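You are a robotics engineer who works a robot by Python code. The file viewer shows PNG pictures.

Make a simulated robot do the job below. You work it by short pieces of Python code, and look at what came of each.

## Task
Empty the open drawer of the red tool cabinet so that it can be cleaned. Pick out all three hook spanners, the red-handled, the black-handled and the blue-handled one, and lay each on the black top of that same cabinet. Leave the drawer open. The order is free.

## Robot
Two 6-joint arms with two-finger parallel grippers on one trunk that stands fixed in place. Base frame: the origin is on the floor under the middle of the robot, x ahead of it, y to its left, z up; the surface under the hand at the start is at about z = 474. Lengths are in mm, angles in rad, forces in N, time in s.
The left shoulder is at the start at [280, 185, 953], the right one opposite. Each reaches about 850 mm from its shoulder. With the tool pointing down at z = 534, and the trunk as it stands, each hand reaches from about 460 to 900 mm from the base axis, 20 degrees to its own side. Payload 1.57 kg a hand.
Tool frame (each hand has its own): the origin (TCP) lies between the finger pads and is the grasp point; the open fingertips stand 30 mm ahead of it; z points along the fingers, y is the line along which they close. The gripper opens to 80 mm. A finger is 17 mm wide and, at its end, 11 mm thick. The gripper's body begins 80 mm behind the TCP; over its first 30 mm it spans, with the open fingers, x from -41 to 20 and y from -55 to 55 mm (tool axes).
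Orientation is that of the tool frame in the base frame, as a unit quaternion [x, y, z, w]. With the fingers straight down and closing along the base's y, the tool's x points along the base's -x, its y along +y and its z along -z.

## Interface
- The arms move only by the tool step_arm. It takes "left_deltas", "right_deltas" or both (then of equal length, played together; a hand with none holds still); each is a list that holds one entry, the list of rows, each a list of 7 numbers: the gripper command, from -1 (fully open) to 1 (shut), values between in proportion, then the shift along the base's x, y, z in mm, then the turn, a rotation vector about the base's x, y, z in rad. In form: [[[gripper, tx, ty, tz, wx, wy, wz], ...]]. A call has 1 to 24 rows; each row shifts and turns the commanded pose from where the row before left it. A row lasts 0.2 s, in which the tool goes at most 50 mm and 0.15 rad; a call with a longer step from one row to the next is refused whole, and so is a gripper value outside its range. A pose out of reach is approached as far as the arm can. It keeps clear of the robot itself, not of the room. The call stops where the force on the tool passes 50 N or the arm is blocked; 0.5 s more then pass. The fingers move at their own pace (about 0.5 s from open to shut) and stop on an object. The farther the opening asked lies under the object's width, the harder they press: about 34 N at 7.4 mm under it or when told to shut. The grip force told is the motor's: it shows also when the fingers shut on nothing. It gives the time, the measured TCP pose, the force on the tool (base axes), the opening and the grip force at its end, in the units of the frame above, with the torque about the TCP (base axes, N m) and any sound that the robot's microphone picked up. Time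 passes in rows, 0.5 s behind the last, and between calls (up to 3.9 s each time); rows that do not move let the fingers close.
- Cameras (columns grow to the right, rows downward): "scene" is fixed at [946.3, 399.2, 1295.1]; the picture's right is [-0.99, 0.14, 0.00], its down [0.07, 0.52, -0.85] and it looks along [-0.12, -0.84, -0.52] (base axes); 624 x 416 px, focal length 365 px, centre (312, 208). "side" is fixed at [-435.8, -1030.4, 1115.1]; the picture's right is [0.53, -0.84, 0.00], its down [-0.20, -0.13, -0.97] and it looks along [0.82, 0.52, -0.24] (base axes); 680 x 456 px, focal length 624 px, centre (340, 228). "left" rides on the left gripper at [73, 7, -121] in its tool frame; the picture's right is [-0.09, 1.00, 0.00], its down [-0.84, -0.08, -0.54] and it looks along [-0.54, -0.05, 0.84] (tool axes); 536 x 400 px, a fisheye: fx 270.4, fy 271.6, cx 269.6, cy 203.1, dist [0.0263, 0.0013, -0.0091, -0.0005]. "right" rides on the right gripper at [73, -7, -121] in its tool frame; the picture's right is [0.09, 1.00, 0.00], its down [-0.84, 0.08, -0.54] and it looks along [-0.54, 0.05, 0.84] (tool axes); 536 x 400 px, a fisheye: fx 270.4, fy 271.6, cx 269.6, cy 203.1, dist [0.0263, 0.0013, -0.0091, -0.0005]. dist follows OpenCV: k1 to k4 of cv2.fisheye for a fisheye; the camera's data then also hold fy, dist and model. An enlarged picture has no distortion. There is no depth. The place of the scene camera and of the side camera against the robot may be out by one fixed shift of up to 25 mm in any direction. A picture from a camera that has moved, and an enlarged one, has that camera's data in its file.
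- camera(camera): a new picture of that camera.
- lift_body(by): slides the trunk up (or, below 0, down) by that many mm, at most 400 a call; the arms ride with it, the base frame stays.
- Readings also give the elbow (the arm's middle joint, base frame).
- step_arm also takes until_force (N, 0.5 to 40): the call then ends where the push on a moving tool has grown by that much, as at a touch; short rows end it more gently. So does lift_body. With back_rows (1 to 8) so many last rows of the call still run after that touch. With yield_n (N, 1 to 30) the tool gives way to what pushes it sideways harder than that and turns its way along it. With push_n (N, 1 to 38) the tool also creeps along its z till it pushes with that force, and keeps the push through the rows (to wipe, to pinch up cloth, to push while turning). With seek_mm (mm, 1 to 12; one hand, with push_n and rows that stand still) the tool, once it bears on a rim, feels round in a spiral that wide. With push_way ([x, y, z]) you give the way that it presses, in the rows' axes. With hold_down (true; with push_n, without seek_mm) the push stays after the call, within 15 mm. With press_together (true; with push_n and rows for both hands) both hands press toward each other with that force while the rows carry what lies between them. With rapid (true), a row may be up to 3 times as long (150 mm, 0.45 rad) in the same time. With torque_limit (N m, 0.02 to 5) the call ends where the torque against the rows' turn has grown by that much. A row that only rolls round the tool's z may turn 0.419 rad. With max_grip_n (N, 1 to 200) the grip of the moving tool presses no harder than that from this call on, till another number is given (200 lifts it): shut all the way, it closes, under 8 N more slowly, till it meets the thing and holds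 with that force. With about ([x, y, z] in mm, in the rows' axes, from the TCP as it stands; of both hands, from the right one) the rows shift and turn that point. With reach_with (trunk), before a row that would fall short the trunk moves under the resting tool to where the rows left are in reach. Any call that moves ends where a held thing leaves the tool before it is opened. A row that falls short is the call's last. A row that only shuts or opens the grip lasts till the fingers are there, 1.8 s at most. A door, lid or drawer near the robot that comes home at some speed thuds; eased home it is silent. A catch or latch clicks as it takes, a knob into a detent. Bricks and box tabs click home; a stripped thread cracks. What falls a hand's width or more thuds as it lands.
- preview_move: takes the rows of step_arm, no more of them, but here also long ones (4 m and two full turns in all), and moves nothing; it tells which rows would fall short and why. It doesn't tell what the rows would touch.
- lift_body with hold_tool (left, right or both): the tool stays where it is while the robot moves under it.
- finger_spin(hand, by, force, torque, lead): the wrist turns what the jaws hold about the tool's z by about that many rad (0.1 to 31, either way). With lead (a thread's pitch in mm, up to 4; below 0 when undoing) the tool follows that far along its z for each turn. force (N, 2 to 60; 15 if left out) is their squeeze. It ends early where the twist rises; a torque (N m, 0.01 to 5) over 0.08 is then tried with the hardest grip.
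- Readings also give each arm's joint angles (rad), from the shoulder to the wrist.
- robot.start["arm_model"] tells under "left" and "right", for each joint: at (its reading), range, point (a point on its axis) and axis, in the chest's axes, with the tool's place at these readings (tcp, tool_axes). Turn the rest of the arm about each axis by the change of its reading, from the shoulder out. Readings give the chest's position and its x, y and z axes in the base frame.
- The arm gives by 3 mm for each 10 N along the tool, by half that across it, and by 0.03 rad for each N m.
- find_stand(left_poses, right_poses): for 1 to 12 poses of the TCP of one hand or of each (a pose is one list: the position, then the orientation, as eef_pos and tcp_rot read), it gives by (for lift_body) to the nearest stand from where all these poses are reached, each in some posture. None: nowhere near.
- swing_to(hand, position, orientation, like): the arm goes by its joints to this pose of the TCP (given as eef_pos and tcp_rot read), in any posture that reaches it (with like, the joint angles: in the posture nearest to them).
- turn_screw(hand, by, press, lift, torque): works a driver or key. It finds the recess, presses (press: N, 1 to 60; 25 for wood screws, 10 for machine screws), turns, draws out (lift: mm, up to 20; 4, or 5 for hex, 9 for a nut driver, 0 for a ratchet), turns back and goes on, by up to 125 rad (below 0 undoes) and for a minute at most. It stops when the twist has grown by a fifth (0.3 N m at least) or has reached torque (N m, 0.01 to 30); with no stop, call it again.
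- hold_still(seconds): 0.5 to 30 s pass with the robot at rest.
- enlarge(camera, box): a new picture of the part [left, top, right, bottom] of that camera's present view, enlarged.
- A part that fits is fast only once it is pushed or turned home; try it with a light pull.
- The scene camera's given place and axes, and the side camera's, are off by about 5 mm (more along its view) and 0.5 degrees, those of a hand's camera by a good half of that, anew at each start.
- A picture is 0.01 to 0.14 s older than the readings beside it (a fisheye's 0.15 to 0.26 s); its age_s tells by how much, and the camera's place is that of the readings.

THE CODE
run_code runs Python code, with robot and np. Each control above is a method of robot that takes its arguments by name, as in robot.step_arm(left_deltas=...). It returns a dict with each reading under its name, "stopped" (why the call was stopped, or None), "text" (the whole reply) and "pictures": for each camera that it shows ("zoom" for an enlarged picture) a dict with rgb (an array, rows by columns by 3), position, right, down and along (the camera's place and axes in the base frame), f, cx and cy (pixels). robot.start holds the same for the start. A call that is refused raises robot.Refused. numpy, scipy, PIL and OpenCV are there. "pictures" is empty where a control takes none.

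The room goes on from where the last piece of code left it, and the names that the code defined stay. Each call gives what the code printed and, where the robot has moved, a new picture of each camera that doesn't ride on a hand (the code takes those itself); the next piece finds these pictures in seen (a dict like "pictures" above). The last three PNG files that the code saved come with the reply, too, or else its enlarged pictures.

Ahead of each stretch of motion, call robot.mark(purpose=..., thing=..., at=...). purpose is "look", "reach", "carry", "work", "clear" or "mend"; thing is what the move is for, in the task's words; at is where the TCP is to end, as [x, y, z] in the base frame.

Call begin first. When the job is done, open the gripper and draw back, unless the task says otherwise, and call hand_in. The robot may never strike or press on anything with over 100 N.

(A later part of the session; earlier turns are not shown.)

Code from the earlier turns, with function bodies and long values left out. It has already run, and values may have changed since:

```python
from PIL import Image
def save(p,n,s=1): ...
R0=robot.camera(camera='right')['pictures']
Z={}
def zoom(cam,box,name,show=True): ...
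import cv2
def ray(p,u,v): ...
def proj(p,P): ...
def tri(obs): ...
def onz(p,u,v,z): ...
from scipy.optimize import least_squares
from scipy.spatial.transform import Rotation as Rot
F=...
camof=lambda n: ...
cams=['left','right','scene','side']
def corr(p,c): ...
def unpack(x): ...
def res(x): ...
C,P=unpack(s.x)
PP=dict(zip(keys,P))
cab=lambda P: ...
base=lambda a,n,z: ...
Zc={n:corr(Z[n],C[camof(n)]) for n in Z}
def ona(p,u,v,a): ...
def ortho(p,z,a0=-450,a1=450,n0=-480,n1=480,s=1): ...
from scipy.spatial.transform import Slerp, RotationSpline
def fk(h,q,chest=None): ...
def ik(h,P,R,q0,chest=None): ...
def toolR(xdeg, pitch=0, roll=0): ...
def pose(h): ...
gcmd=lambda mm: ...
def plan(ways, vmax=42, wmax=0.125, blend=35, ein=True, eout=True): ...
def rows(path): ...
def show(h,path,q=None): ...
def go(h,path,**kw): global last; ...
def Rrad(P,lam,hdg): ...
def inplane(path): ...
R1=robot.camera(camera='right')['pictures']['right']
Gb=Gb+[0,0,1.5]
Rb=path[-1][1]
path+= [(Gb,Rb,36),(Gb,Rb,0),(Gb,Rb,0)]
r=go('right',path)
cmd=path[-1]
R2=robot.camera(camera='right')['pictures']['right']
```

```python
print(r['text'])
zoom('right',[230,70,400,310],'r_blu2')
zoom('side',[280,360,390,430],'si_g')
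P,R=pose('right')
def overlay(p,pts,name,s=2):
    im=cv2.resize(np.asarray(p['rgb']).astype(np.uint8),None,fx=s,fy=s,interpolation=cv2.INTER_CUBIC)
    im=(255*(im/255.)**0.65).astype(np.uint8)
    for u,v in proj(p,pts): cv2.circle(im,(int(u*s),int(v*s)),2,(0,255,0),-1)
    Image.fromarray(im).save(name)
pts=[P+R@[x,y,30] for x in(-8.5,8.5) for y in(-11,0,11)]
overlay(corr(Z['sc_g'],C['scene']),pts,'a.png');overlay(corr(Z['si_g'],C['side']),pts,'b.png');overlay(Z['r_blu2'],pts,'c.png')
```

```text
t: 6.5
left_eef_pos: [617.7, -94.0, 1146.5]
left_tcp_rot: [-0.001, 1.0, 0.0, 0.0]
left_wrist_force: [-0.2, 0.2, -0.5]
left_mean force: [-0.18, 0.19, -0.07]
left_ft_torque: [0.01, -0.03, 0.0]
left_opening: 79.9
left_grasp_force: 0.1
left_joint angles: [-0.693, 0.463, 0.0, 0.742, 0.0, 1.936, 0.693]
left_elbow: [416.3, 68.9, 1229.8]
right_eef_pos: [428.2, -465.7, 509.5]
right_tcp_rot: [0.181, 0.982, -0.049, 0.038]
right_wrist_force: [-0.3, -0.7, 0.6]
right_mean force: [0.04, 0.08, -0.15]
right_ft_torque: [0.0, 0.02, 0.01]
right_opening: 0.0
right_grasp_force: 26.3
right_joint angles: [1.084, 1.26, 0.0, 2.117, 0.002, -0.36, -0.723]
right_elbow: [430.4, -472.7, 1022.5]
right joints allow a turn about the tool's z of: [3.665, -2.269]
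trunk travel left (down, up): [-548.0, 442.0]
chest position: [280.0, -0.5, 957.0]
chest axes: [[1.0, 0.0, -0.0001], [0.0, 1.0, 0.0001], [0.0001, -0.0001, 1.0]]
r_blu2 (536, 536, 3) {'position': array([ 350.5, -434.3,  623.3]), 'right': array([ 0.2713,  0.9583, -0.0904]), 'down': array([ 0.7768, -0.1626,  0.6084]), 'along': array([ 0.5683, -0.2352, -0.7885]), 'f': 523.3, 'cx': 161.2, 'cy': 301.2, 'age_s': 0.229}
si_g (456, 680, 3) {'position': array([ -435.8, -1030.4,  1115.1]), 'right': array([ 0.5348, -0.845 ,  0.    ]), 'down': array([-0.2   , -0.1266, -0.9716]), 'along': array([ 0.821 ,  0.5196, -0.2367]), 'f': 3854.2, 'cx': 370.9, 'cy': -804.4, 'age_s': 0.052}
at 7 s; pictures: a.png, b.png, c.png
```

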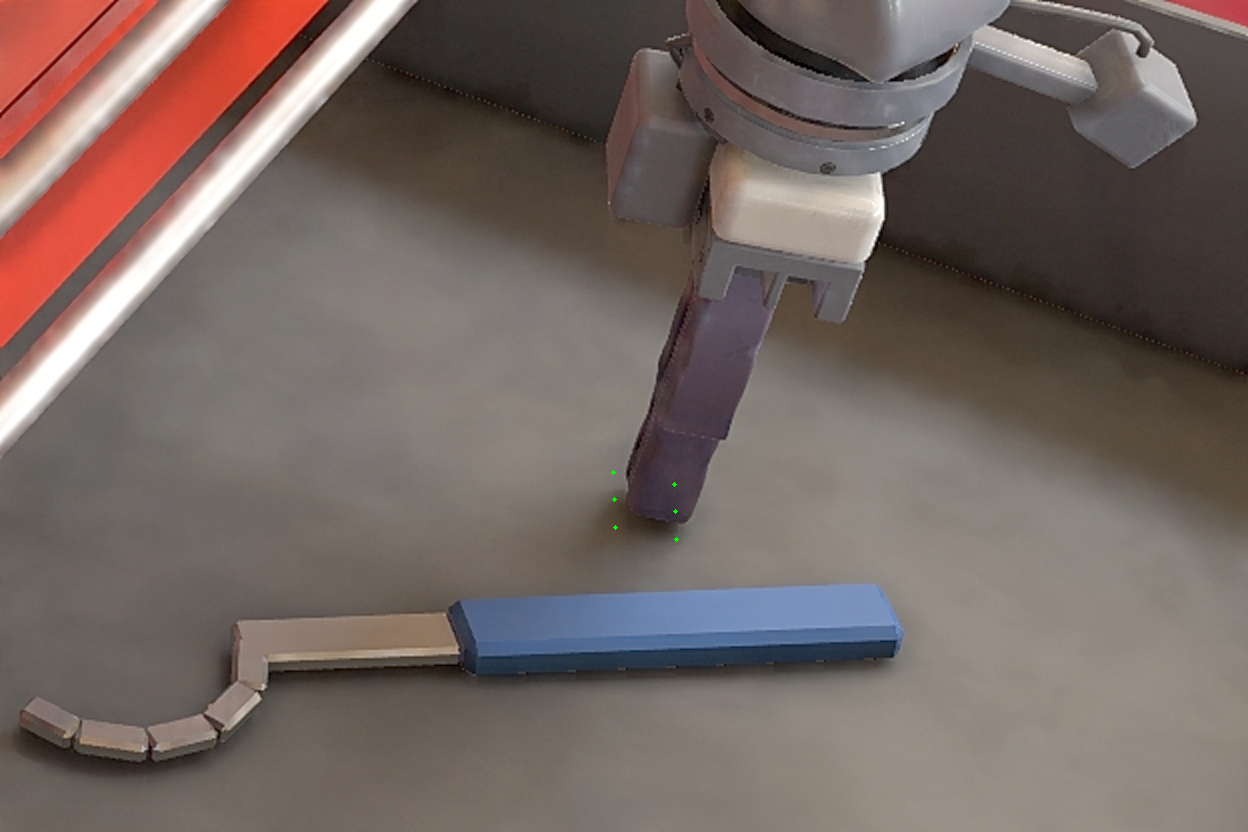

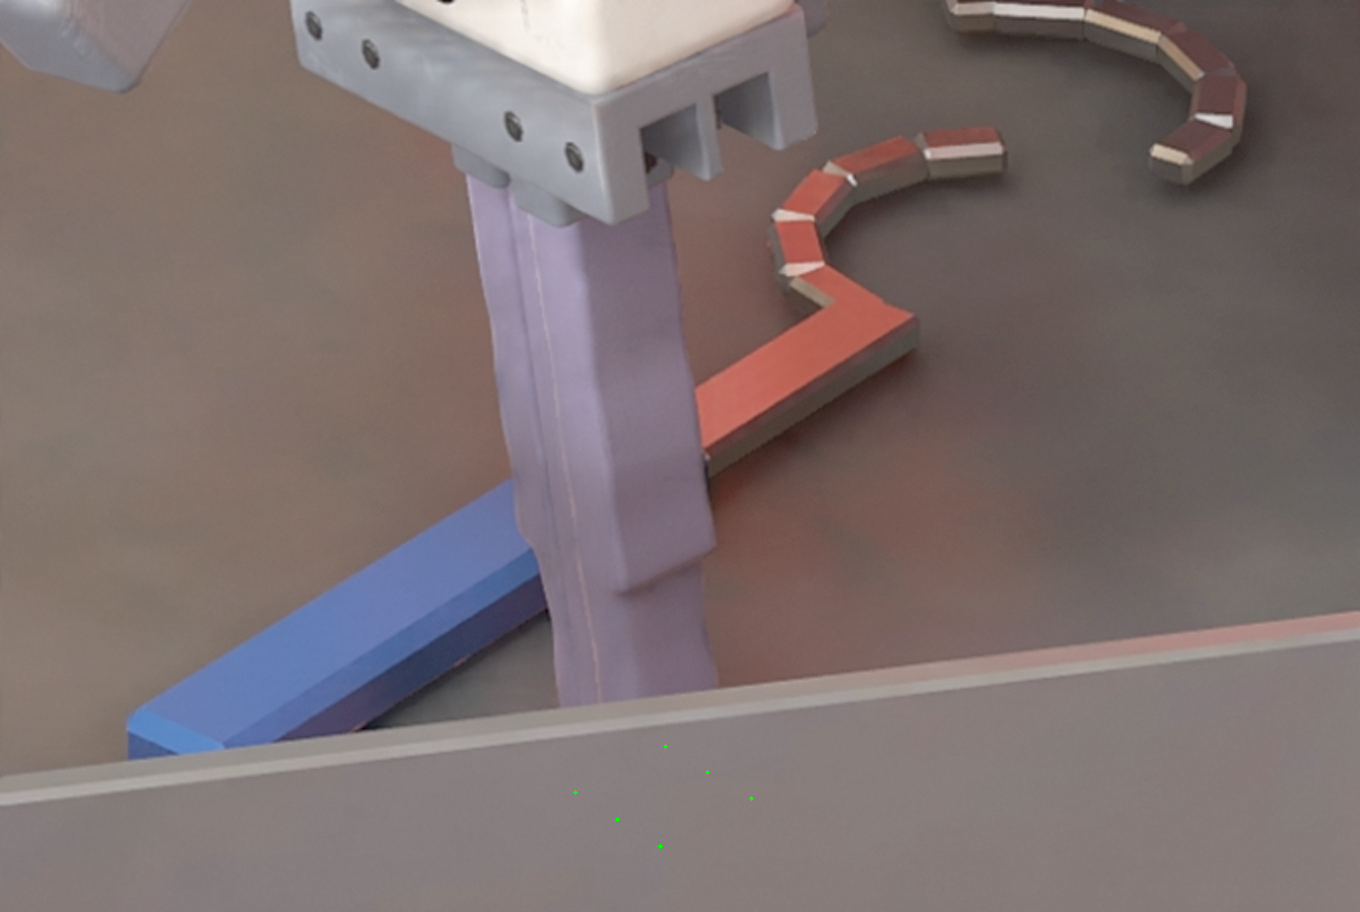

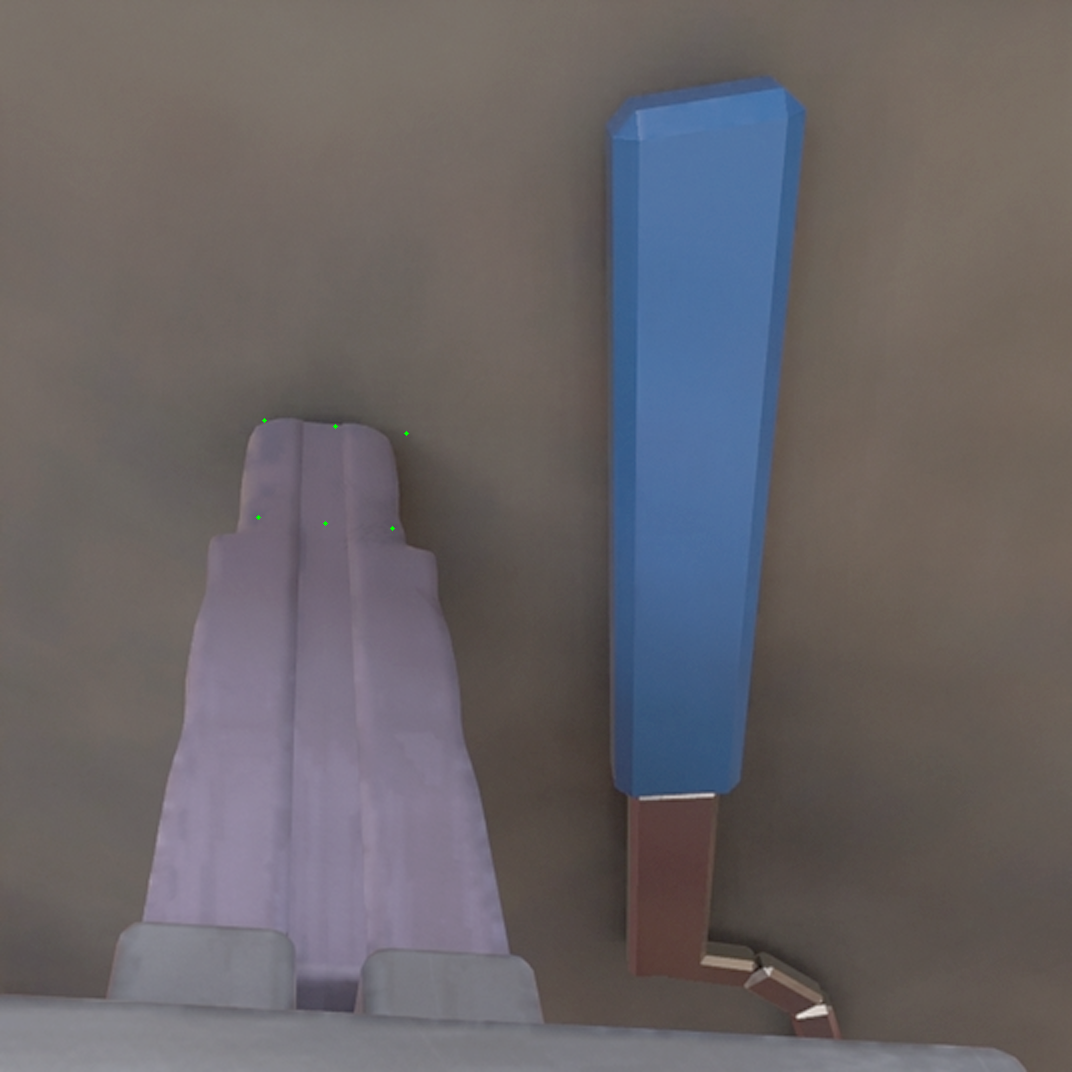

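```python
F2=dict(F)
F2['blu_butt']=F['blu_butt']+[('r_blu1',286,55)]
F2['blu_neck']=F['blu_neck']+[('r_blu1',260,343)]
F2['blu_cor']=F['blu_cor']+[('r_blu1',239,430)]
F2.update({
'b2_buttL':[('r_blu2',639/2,138/2),('sc_g',876/2,583/2),('si_g',225/2,744/2)],
'b2_buttR':[('r_blu2',787/2,117/2),('sc_g',893/2,624/2),('si_g',141/2,707/2)],
'b2_neckL':[('r_blu2',632/2,793/2),('sc_g',461/2,600/2)],
'b2_neckR':[('r_blu2',729/2,789/2),('sc_g',473/2,641/2)],
'b2_cor':[('r_blu2',637/2,974/2),('sc_g',238/2,621/2),('si_g',911/2,316/2)],
'b2_in':[('r_blu2',703/2,960/2),('sc_g',268/2,655/2),('si_g',835/2,300/2)],
'b2_tip':[('sc_g',36/2,698/2),('si_g',1001/2,142/2)],
'b2_side_hi':[('r_blu2',804/2,110/2),('sc_g',896/2,641/2),('si_g',128/2,722/2)],
})
TR={}  # tool rotation for each right-hand picture
R_start=Rot.from_quat(robot.start['right_tcp_rot']).as_matrix()
Cam0=np.stack([R0['right'][k] for k in('right','down','along')],1)
def corr2(p,c,cam):
    if cam=='right':
        M=np.stack([p[k] for k in('right','down','along')],1)@Cam0.T
        c=np.r_[M@c[:3],M@c[3:]]
    return corr(p,c)
P,R=pose('right')
Ps,Rs_=np.array(robot.start['right_eef_pos']),R_start
Pl,Rl=np.array(robot.start['left_eef_pos']),Rot.from_quat(robot.start['left_tcp_rot']).as_matrix()
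KN=[(P+R@[8.5,0,30],'r_blu2',322/2,422/2),(P+R@[0,9.5,29.5],'sc_g',660/2,519/2),
    (Ps+Rs_@[0,-45.5,30],'si_gr',427,409),(Ps+Rs_@[0,45.5,30],'si_gr',258,402),
    (Pl+Rl@[0,-45.5,30],'si_gl',413,351),(Pl+Rl@[0,45.5,30],'si_gl',253,352),
    (Pl+Rl@[0,-40,30],'sc_gr',198,327),(Pl+Rl@[0,50,30],'sc_gr',294,383)]
keys=list(F2)
def res2(x):
    C,Pq=unpack(x);r=[]
    for k,Pk in zip(keys,Pq):
        for n,u,v in F2[k]: r+=list((proj(corr2(Z[n],C[camof(n)],camof(n)),Pk)[0]-[u,v])/1.5)
    for Pk,n,u,v in KN: r+=list((proj(corr2(Z[n],C[camof(n)],camof(n)),Pk)[0]-[u,v])/2)
    for i,c in enumerate(cams):
        s=(3,0.005) if i<2 else (5,0.009)
        r+=list(x[i*6:i*6+3]/s[0])+list(x[i*6+3:i*6+6]/s[1])
    r+=list(x[24:27]/14)
    return np.array(r)
x0=np.r_[np.zeros(27),np.concatenate([tri([(Z[n],u,v) for n,u,v in F2[k]])[0] for k in keys])]
s=least_squares(res2,x0,x_scale='jac',loss='soft_l1');C2,Pq=unpack(s.x)
print(s.cost,{c:C2[c].round(4).tolist() for c in C2})
PP2=dict(zip(keys,Pq))
for k in PP2:print(k,cab(PP2[k]))
print(res2(s.x)[-43:-27].round(1)); print('tip',cab(P+R@[0,0,30]))
```

```text
23.456681701734773 {'left': [-0.2815, -3.438, -0.9821, -0.0033, -0.0005, 0.0012], 'right': [1.4419, 1.6855, -2.7077, 0.0038, -0.0024, 0.0007], 'scene': [-3.1216, 7.46, -3.4473, -0.0004, -0.0059, -0.0068], 'side': [-8.2523, -7.0237, -3.9741, -0.0015, 0.0069, -0.0022]}
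blu_butt [-260.4  187.2  488.1]
blu_neck [-213.6   83.5  486.3]
blu_cor [-194.9   24.6  482.8]
red_butt [291.4 145.4 484.7]
red_neck [262.1  35.7 483.6]
red_cor [238.3 -21.6 481.5]
blk_cor [  6.8   5.1 482.3]
blk_neck [ 67.5  -7.3 484.8]
blk_butt [180.1 -18.1 485.9]
blk_tip [-57.4 -17.  482.3]
matL [399.7 -21.1 840.6]
matR [-397.7  -22.9  843. ]
sp_tr [ 3.219e+02 -6.000e-01  7.934e+02]
sp_br [322.   -1.5 773.5]
sp_tl [391.5  -1.2 792.2]
so_br [321.4  -0.7 634.2]
so_bl [3.912e+02 1.000e-01 6.342e+02]
h1L [243.8  -2.2 782.1]
h1R [-241.7   -3.8  785.5]
h3R [-242.9   -3.6  645.4]
d3R [-401.2   -6.9  604.2]
d3L [401.7  -2.3 601.4]
b2_buttL [-218.6  175.6  487.1]
b2_buttR [-205.6  185.9  487.1]
b2_neckL [-146.4   87.1  486.2]
b2_neckR [-132.8   97.1  486. ]
b2_cor [-106.2   41.   483.5]
b2_in [-98.6  52.8 483.7]
b2_tip [-47.7  10.6 483. ]
b2_side_hi [-203.2  187.4  483.5]
[ 0.  -0.2 -0.3 -0.3 -0.7  0.1  0.4  0.1  0.3 -0.1 -0.1 -0.1  0.4  0.4
 -0.1  0.1]
tip [-227.1  111.6  479.7]
at 7 s; pictures: none, as the robot has not moved
```

```python
C=C2;PP=PP2
def cz(n):return corr2(Z[n],C[camof(n)],camof(n))
b=cab((PP['b2_buttL']+PP['b2_buttR'])/2);nk=cab((PP['b2_neckL']+PP['b2_neckR'])/2)
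d=(b-nk)[:2];d/=np.linalg.norm(d);hd=np.degrees(np.arctan2(d[1],d[0]));g=nk[:2]+25*d;print(hd,g)
Rb=toolR(hd);Gb=base(*g,509)
Rm=Slerp([0,1],Rot.from_matrix([cmd[1],Rb]))(0.15).as_matrix()
path=inplane(plan([cmd,(cmd[0]+[0,0,27],Rm,30),(Gb+[0,0,30],Rb,48),(Gb,Rb,48)],vmax=22,blend=15))
show('right',path)
pv=robot.preview_move(right_deltas=[rows(path)])['text'];print(pv)
assert pv.startswith('every')
robot.mark(purpose='mend',thing='blue-handled hook spanner',at=[float(x) for x in Gb-[0,0,4]])
r=go('right',path);cmd=path[-1]
path=[(Gb-[0,0,i],Rb,48) for i in range(9)]
r=go('right',path,until_force=3);print(r['text'])
R2=robot.camera(camera='right')['pictures']['right'];save(R2,'r2.png',2)
zoom('scene',[350,235,455,305],'sc_g2')
```

```text
129.29292820596055 [-155.43213389  111.44795949]
[-226.   113.6  509.3] g0 [ 1.08  1.25  2.13 -0.   -0.35 -0.72] e0.0 wr [-218.  140.  733.] el [-227.  110. 1024.]
[-226.   113.6  514.7] g6 [ 1.08  1.23  2.14 -0.   -0.34 -0.73] e0.0 wr [-218.  139.  738.] el [-227.  111. 1030.]
[-225.9  113.6  527.9] g21 [ 1.08  1.18  2.16 -0.   -0.31 -0.74] e0.0 wr [-219.  137.  752.] el [-226.  114. 1044.]
[-214.9  113.3  536.7] g33 [ 1.05  1.15  2.17 -0.   -0.27 -0.76] e0.0 wr [-210.  132.  761.] el [-215.  114. 1054.]
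[-195.4  112.7  537.5] g38 [ 0.99  1.15  2.17 -0.   -0.23 -0.76] e0.0 wr [-193.  126.  762.] el [-196.  110. 1055.]
[-176.   112.1  538.2] g43 [ 0.93  1.15  2.16 -0.   -0.19 -0.76] e0.0 wr [-175.  119.  763.] el [-177.  107. 1056.]
[-158.2  111.5  537.2] g47 [ 0.87  1.15  2.14 -0.   -0.15 -0.76] e0.0 wr [-158.  112.  762.] el [-159.  105. 1056.]
[-155.4  111.4  523.3] g48 [ 0.86  1.19  2.11 -0.   -0.16 -0.76] e0.0 wr [-156.  111.  748.] el [-156.  101. 1042.]
[-155.4  111.4  512.9] g48 [ 0.86  1.22  2.08 -0.   -0.17 -0.76] e0.0 wr [-156.  111.  738.] el [-156.   98. 1031.]
[-155.4  111.4  509. ] g48 [ 0.86  1.24  2.07 -0.   -0.17 -0.76] e0.0 wr [-156.  111.  734.] el [-156.   97. 1027.]
every row is in reach
stopped None t 8.8 cab [-155.   111.2  507.2] aim [-155.4  111.4  509. ] F [-0.8, 0.6, -0.4] T [-0.01, -0.02, -0.01] open 47.0 0.1
stopped stopped in row 7 (right hand): the force on the tool changed by as much as was asked; the commanded pose now lies on the row's line, as far along as the tool got t 10.8 cab [-154.7  110.7  503.8] aim [-155.4  111.4  501. ] F [-0.4, -0.5, 0.7] T [0.02, 0.03, 0.01] open 47.0 0.0
t: 10.8
left_eef_pos: [617.7, -93.9, 1146.5]
left_tcp_rot: [-0.001, 1.0, 0.0, 0.0]
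left_wrist_force: [0.0, -0.6, 0.5]
left_ft_torque: [0.01, 0.01, 0.0]
left_opening: 79.9
left_grasp_force: 0.0
left_joint angles: [-0.693, 0.463, 0.0, 0.742, 0.0, 1.936, 0.693]
left_elbow: [416.3, 68.9, 1229.8]
right_eef_pos: [481.8, -418.5, 503.8]
right_tcp_rot: [0.053, 0.999, 0.0, 0.001]
right_wrist_force: [-0.4, -0.5, 0.7]
right_ft_torque: [0.02, 0.03, 0.01]
right_opening: 47.0
right_grasp_force: 0.0
right_joint angles: [0.864, 1.264, 0.0, 2.053, -0.017, -0.176, -0.742]
right_elbow: [492.9, -431.3, 1018.8]
right joints allow a turn about the tool's z of: [3.665, -2.269]
trunk travel left (down, up): [-548.0, 442.0]
chest position: [280.0, -0.5, 957.0]
chest axes: [[1.0, 0.0, -0.0001], [0.0, 1.0, 0.0001], [0.0001, -0.0001, 1.0]]
stopped in row 7 (right hand): the force on the tool changed by as much as was asked; the commanded pose now lies on the row's line, as far along as the tool got
sc_g2 (416, 624, 3) {'position': array([ 946.3,  399.2, 1295.1]), 'right': array([-0.9897,  0.1435,  0.    ]), 'down': array([ 0.075 ,  0.5172, -0.8526]), 'along': array([-0.1223, -0.8438, -0.5226]), 'f': 2170.2, 'cx': -225.8, 'cy': -160.5, 'age_s': 0.043}
at 11 s; pictures: scene, side, r2.png, sc_g2.png
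```

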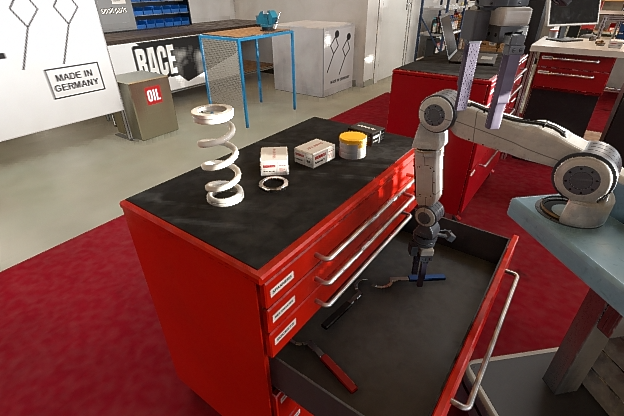

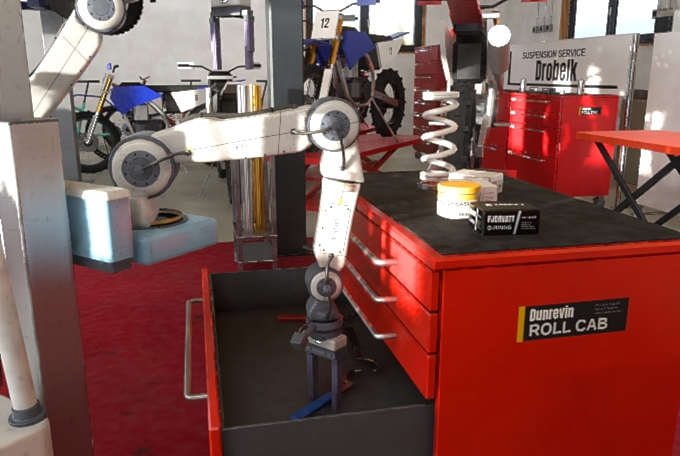

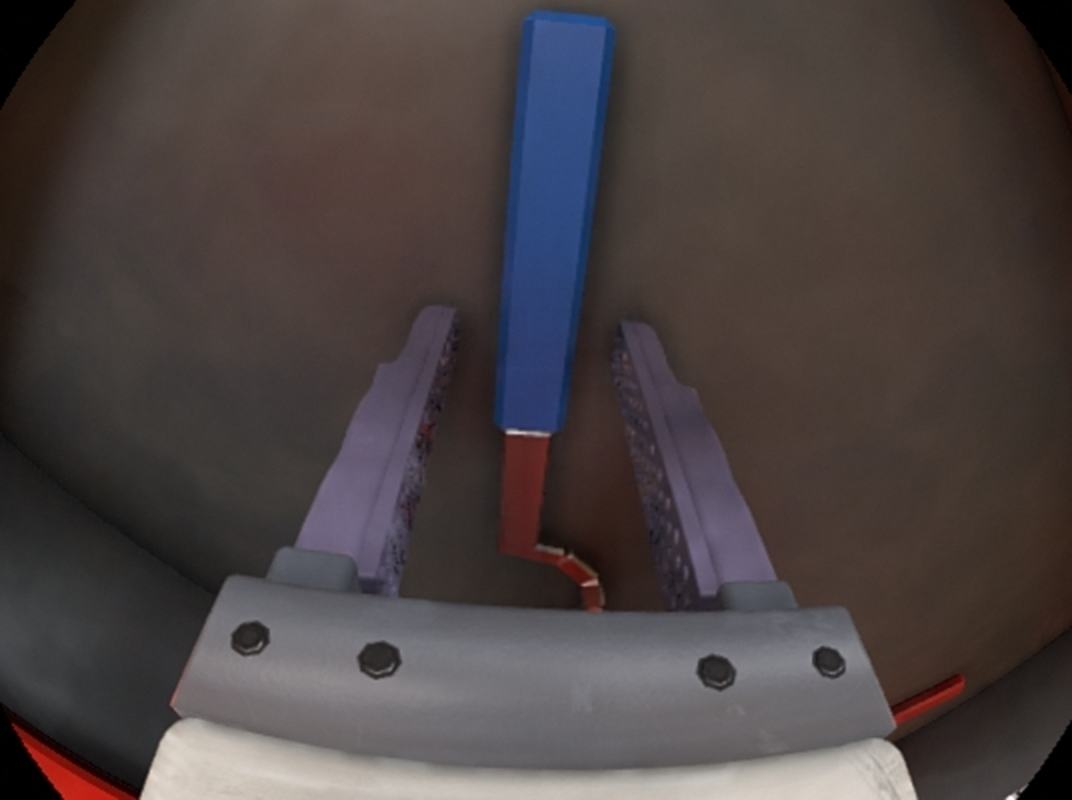

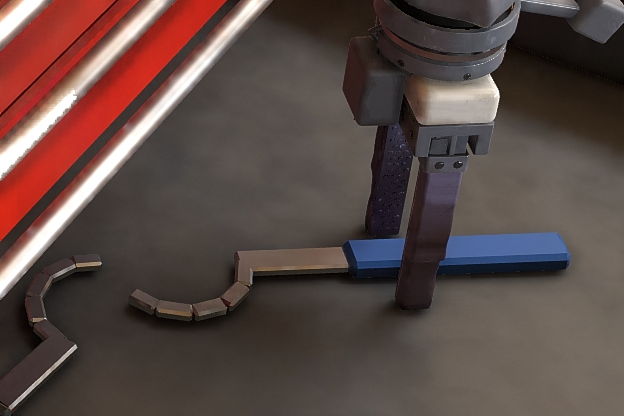

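```python
cmd=(np.r_[Gb[:2],503.8],Rb,47)
path=[cmd]+[(cmd[0],Rb,0)]*2
r=go('right',path,max_grip_n=24);cmd=path[-1]
R2=robot.camera(camera='right')['pictures']['right'];save(R2,'r2.png',2)
zoom('scene',[350,235,455,305],'sc_g2')
```

```text
stopped None t 12.5 cab [-155.5  111.9  504.3] aim [-155.4  111.4  503.8] F [-0.3, 0.7, 0.4] T [0.0, -0.04, -0.04] open 21.6 21.0
sc_g2 (416, 624, 3) {'position': array([ 946.3,  399.2, 1295.1]), 'right': array([-0.9897,  0.1435,  0.    ]), 'down': array([ 0.075 ,  0.5172, -0.8526]), 'along': array([-0.1223, -0.8438, -0.5226]), 'f': 2170.2, 'cx': -225.8, 'cy': -160.5, 'age_s': 0.025}
at 13 s; pictures: scene, side, r2.png, sc_g2.png
```

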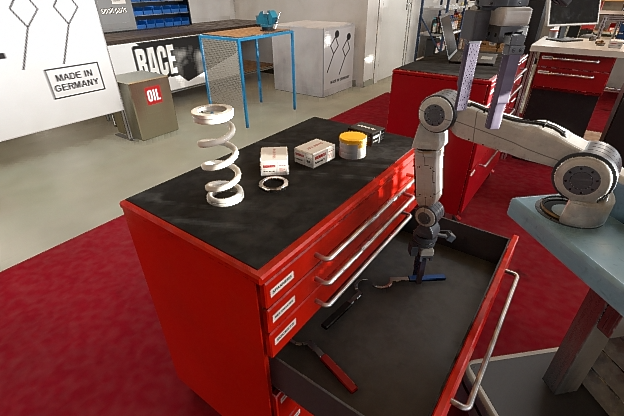

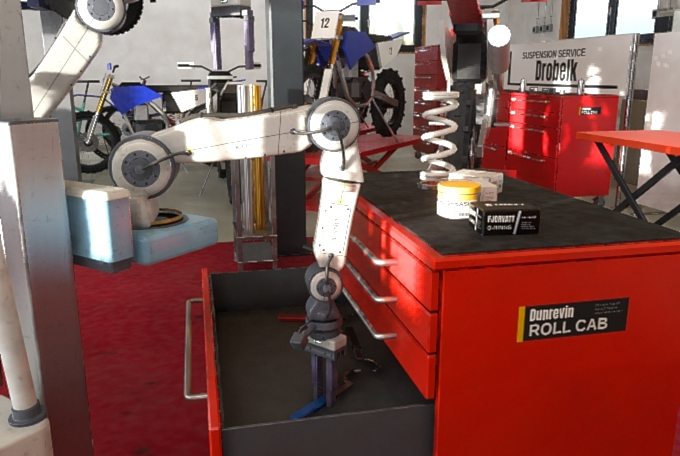

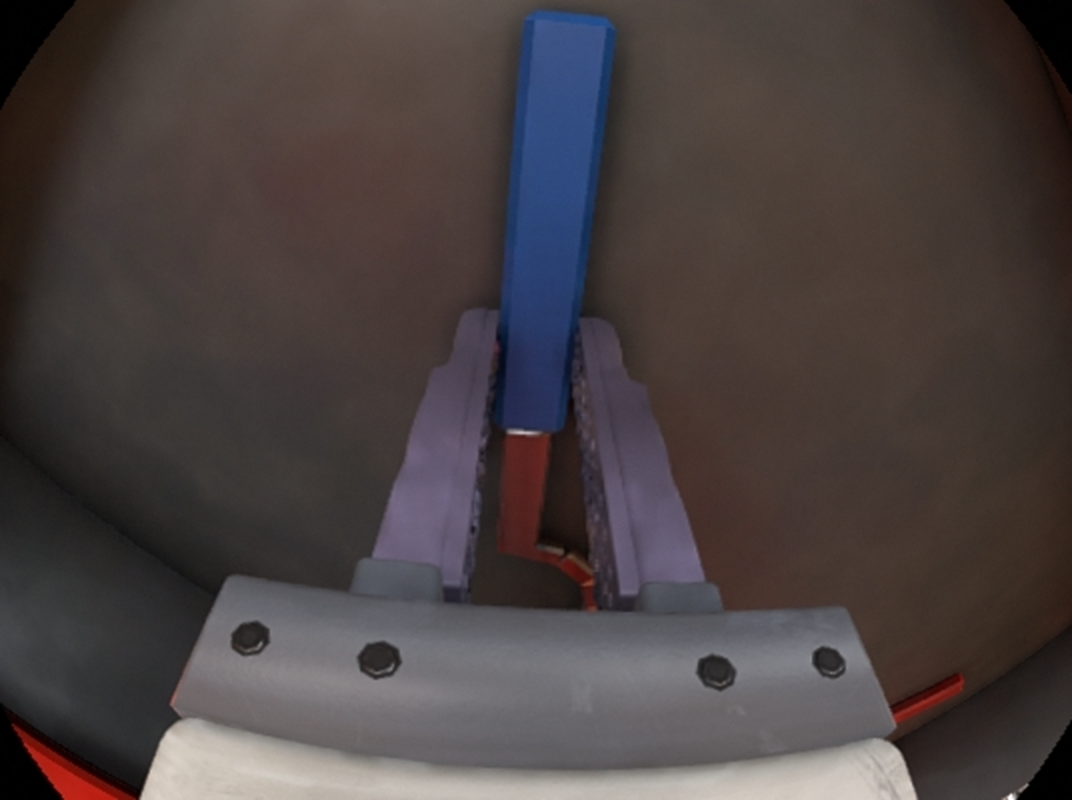

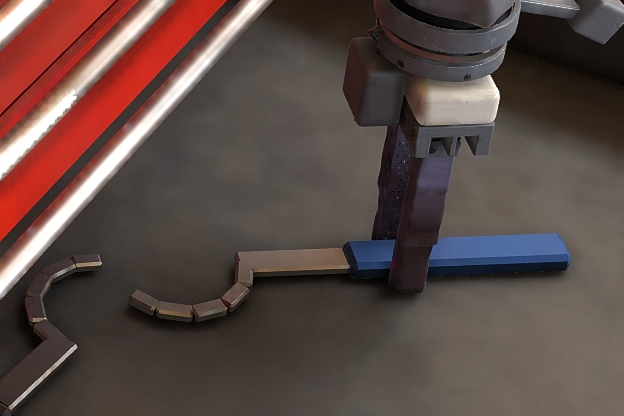

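```python
R180=toolR(180)
Pb=base(-265,-72,873)
robot.mark(purpose='carry',thing='blue-handled hook spanner',at=[float(x) for x in Pb])
p1=plan([cmd,(base(-157,114,524),toolR(hd+1),0),(base(-170,118,595),toolR(170),0)],vmax=36,wmax=0.13,blend=20)
p2=plan([p1[-1],(base(-180,116,660),R180,0),(base(-220,105,925),R180,0),(base(-265,-72,918),R180,0),(base(-265,-72,881),R180,0)],vmax=40,blend=50)
show('right',p1+p2[1:])
pv=robot.preview_move(right_deltas=[rows((p1+p2[1:])[:25])])['text'];print(pv,len(p1),len(p2))
assert pv.startswith('every')
r=go('right',p1);cmd=p1[-1];print(r['right_joint angles'])
R2=robot.camera(camera='right')['pictures']['right'];save(R2,'r2.png',2)
zoom('scene',[350,205,470,305],'sc_g2')
```

```text
[-155.4  111.4  503.8] g0 [ 0.86  1.25  2.06 -0.   -0.17 -0.76] e0.0 wr [-156.  111.  729.] el [-157.   96. 1022.]
[-156.1  112.6  512.7] g0 [ 0.86  1.23  2.09 -0.   -0.17 -0.77] e0.0 wr [-156.  113.  738.] el [-157.   98. 1031.]
[-157.7  114.2  527.8] g0 [ 0.87  1.18  2.13 -0.   -0.16 -0.82] e0.0 wr [-158.  114.  753.] el [-159.  102. 1046.]
[-159.9  114.9  539.9] g0 [ 0.88  1.14  2.15 -0.   -0.15 -0.95] e0.0 wr [-160.  115.  765.] el [-161.  106. 1058.]
[-162.1  115.6  551.9] g0 [ 0.88  1.1   2.18 -0.   -0.14 -1.07] e0.0 wr [-162.  116.  777.] el [-163.  111. 1070.]
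[-164.3  116.2  563.9] g0 [ 0.89  1.06  2.2  -0.   -0.12 -1.19] e0.0 wr [-164.  116.  789.] el [-164.  116. 1082.]
[-166.5  116.9  575.8] g0 [ 0.9   1.02  2.23 -0.   -0.11 -1.32] e0.0 wr [-166.  117.  801.] el [-166.  121. 1094.]
[-168.4  117.5  586.2] g0 [ 0.9   0.99  2.24 -0.   -0.09 -1.43] e0.0 wr [-168.  118.  811.] el [-167.  127. 1105.]
[-169.6  117.9  592.6] g0 [ 0.91  0.97  2.26 -0.   -0.08 -1.49] e0.0 wr [-170.  118.  818.] el [-168.  130. 1111.]
[-170.  118.  595.] g0 [ 0.91  0.96  2.26 -0.   -0.08 -1.52] e0.0 wr [-170.  118.  820.] el [-168.  131. 1113.]
[-171.6  117.7  605.5] g0 [ 0.91  0.92  2.27 -0.   -0.05 -1.55] e0.0 wr [-172.  118.  830.] el [-169.  137. 1123.]
[-175.5  116.9  631.1] g0 [ 0.93  0.84  2.3   0.01  0.01 -1.64] e0.0 wr [-176.  117.  856.] el [-170.  154. 1147.]
[-181.3  115.6  668.6] g0 [ 0.94  0.71  2.33  0.    0.11 -1.72] e0.0 wr [-181.  116.  894.] el [-171.  181. 1180.]
[-187.   114.1  706.2] g0 [ 0.96  0.58  2.34  0.    0.22 -1.75] e0.0 wr [-187.  114.  931.] el [-170.  211. 1208.]
[-192.6  112.5  743.8] g0 [ 0.98  0.47  2.33  0.    0.35 -1.76] e0.0 wr [-193.  112.  969.] el [-168.  242. 1231.]
[-198.3  111.   781.4] g0 [ 1.    0.36  2.3  -0.    0.48 -1.78] e0.0 wr [-198.  111. 1006.] el [-164.  273. 1248.]
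[-204.   109.4  819. ] g0 [ 1.01  0.26  2.26 -0.    0.62 -1.8 ] e0.0 wr [-204.  109. 1044.] el [-160.  302. 1261.]
[-209.7  107.8  856.5] g0 [ 1.03  0.18  2.21 -0.    0.75 -1.81] e0.0 wr [-210.  108. 1082.] el [-156.  327. 1270.]
[-215.4  106.1  893.9] g0 [ 1.04  0.12  2.13 -0.    0.89 -1.83] e0.0 wr [-215.  106. 1119.] el [-152.  346. 1275.]
[-222.1   94.3  920.2] g0 [ 1.06  0.11  2.04 -0.    0.99 -1.84] e0.0 wr [-222.   94. 1145.] el [-153.  348. 1276.]
[-231.    61.6  923.3] g0 [ 1.06  0.21  1.91 -0.    1.03 -1.84] e0.0 wr [-231.   62. 1148.] el [-160.  320. 1268.]
[-240.4   24.8  921.8] g0 [ 1.05  0.31  1.76 -0.    1.07 -1.84] e0.0 wr [-240.   25. 1147.] el [-169.  288. 1255.]
[-249.8  -12.1  920.4] g0 [ 1.05  0.42  1.59 -0.    1.13 -1.83] e0.0 wr [-250.  -12. 1145.] el [-177.  257. 1238.]
[-259.   -48.2  918.3] g0 [ 1.05  0.54  1.41 -0.    1.2  -1.83] e0.0 wr [-259.  -48. 1143.] el [-185.  226. 1217.]
[-264.1  -68.5  905.4] g0 [ 1.05  0.62  1.32 -0.    1.21 -1.83] e0.0 wr [-264.  -68. 1130.] el [-190.  207. 1201.]
[-264.9  -71.7  888.4] g0 [ 1.05  0.64  1.33 -0.    1.17 -1.83] e0.0 wr [-265.  -72. 1113.] el [-192.  201. 1195.]
[-265.  -72.  881.] g0 [ 1.05  0.65  1.34 -0.    1.15 -1.83] e0.0 wr [-265.  -72. 1106.] el [-192.  199. 1193.]
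every row is in reach 10 18
stopped None t 14.8 cab [-171.   117.7  594.9] aim [-170.  118.  595.] F [-0.2, 0.2, -1.7] T [-0.02, -0.03, -0.01] open 21.6 21.0
[0.916, 0.972, 0.0, 2.25, -0.075, -0.08, -1.449]
sc_g2 (416, 624, 3) {'position': array([ 946.3,  399.2, 1295.1]), 'right': array([-0.9897,  0.1435,  0.    ]), 'down': array([ 0.075 ,  0.5172, -0.8526]), 'along': array([-0.1223, -0.8438, -0.5226]), 'f': 1519.2, 'cx': -95.7, 'cy': 12.5, 'age_s': 0.042}
at 15 s; pictures: scene, side, r2.png, sc_g2.png
```

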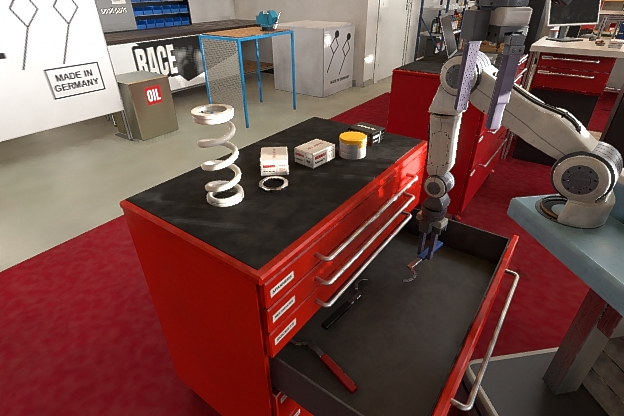

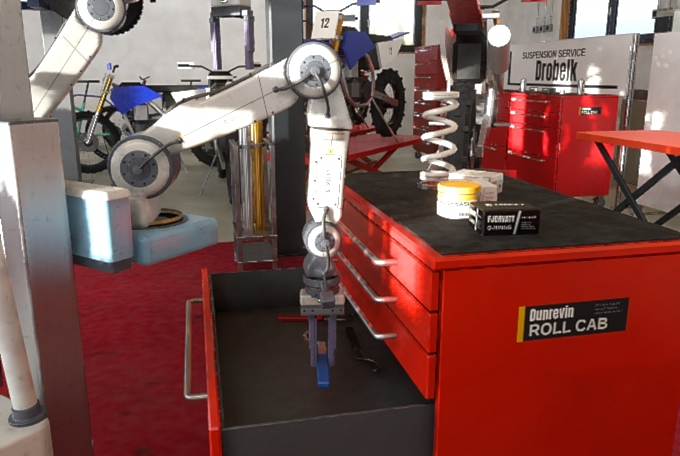

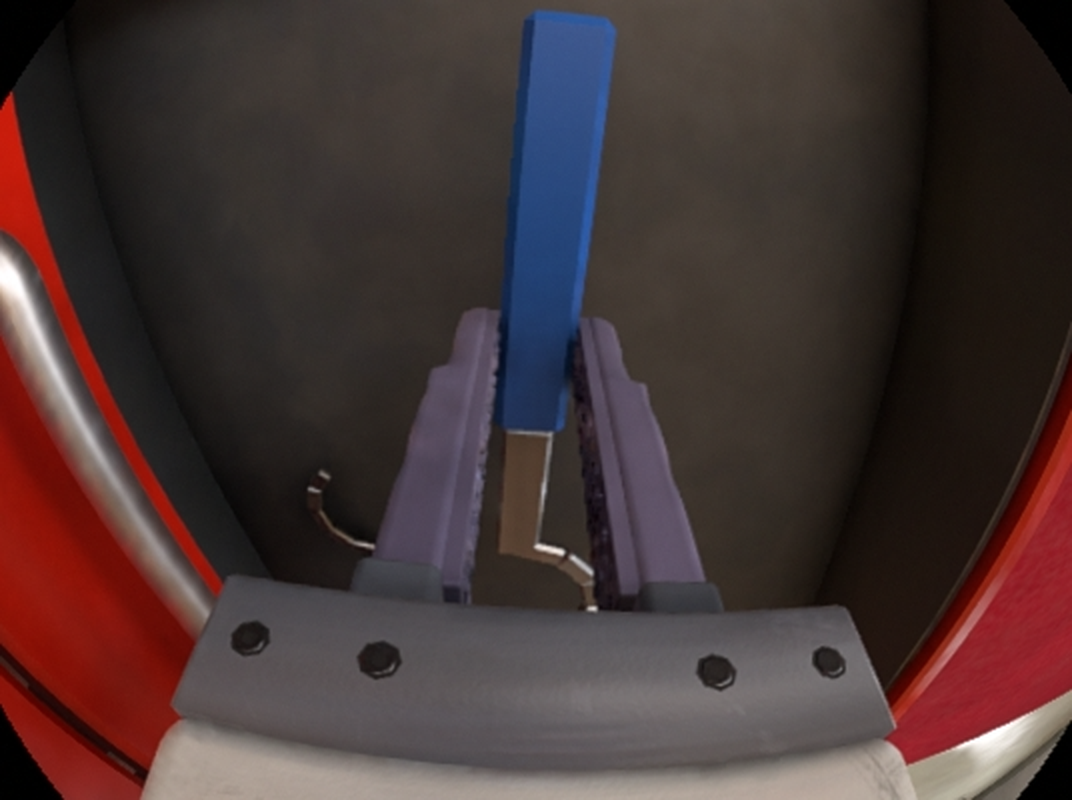

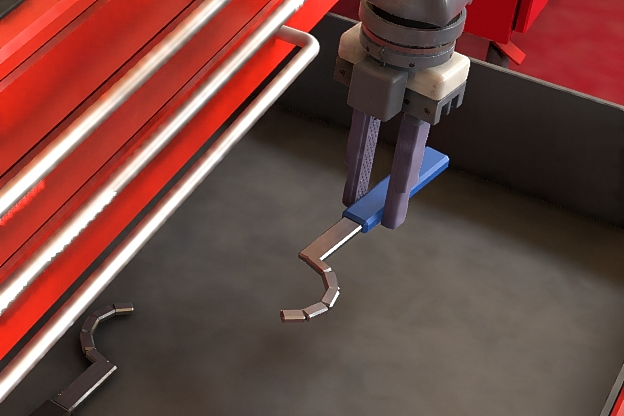

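```python
print(pose('right')[1][:,2])
pv=robot.preview_move(right_deltas=[rows(p2)])['text'];print(pv)
assert pv.startswith('every')
r=go('right',p2);cmd=p2[-1];print(r['right_joint angles'])
assert r['stopped'] is None and r['right_opening']>19
path=[(cmd[0]-[0,0,1.3*i],R180,0) for i in range(12)]
r=go('right',path,until_force=3)
R2=robot.camera(camera='right')['pictures']['right'];save(R2,'r2.png',2)
zoom('scene',[330,100,450,190],'sc_g2');zoom('side',[370,170,500,265],'si_g2')
```

```text
[ 0.00322347  0.00310334 -0.99998999]
every row is in reach
stopped None t 18.7 cab [-265.2  -70.5  880. ] aim [-265.  -72.  881.] F [0.0, -0.4, -3.0] T [-0.02, -0.03, 0.02] open 21.6 20.8
[1.052, 0.654, 0.0, 1.349, 0.0, 1.138, -1.831]
stopped stopped in row 9 (right hand): the force on the tool changed by as much as was asked; the commanded pose now lies on the row's line, as far along as the tool got t 20.9 cab [-265.6  -71.9  874.4] aim [-265.   -72.   866.7] F [-0.7, -0.3, -1.2] T [0.04, -0.01, 0.02] open 21.6 20.1
sc_g2 (416, 624, 3) {'position': array([ 946.3,  399.2, 1295.1]), 'right': array([-0.9897,  0.1435,  0.    ]), 'down': array([ 0.075 ,  0.5172, -0.8526]), 'along': array([-0.1223, -0.8438, -0.5226]), 'f': 1688.0, 'cx': -48.5, 'cy': 499.2, 'age_s': 0.039}
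si_g2 (456, 680, 3) {'position': array([ -435.8, -1030.4,  1115.1]), 'right': array([ 0.5348, -0.845 ,  0.    ]), 'down': array([-0.2   , -0.1266, -0.9716]), 'along': array([ 0.821 ,  0.5196, -0.2367]), 'f': 2992.7, 'cx': -116.0, 'cy': 278.4, 'age_s': 0.024}
at 21 s; pictures: scene, side, r2.png, sc_g2.png, si_g2.png
```

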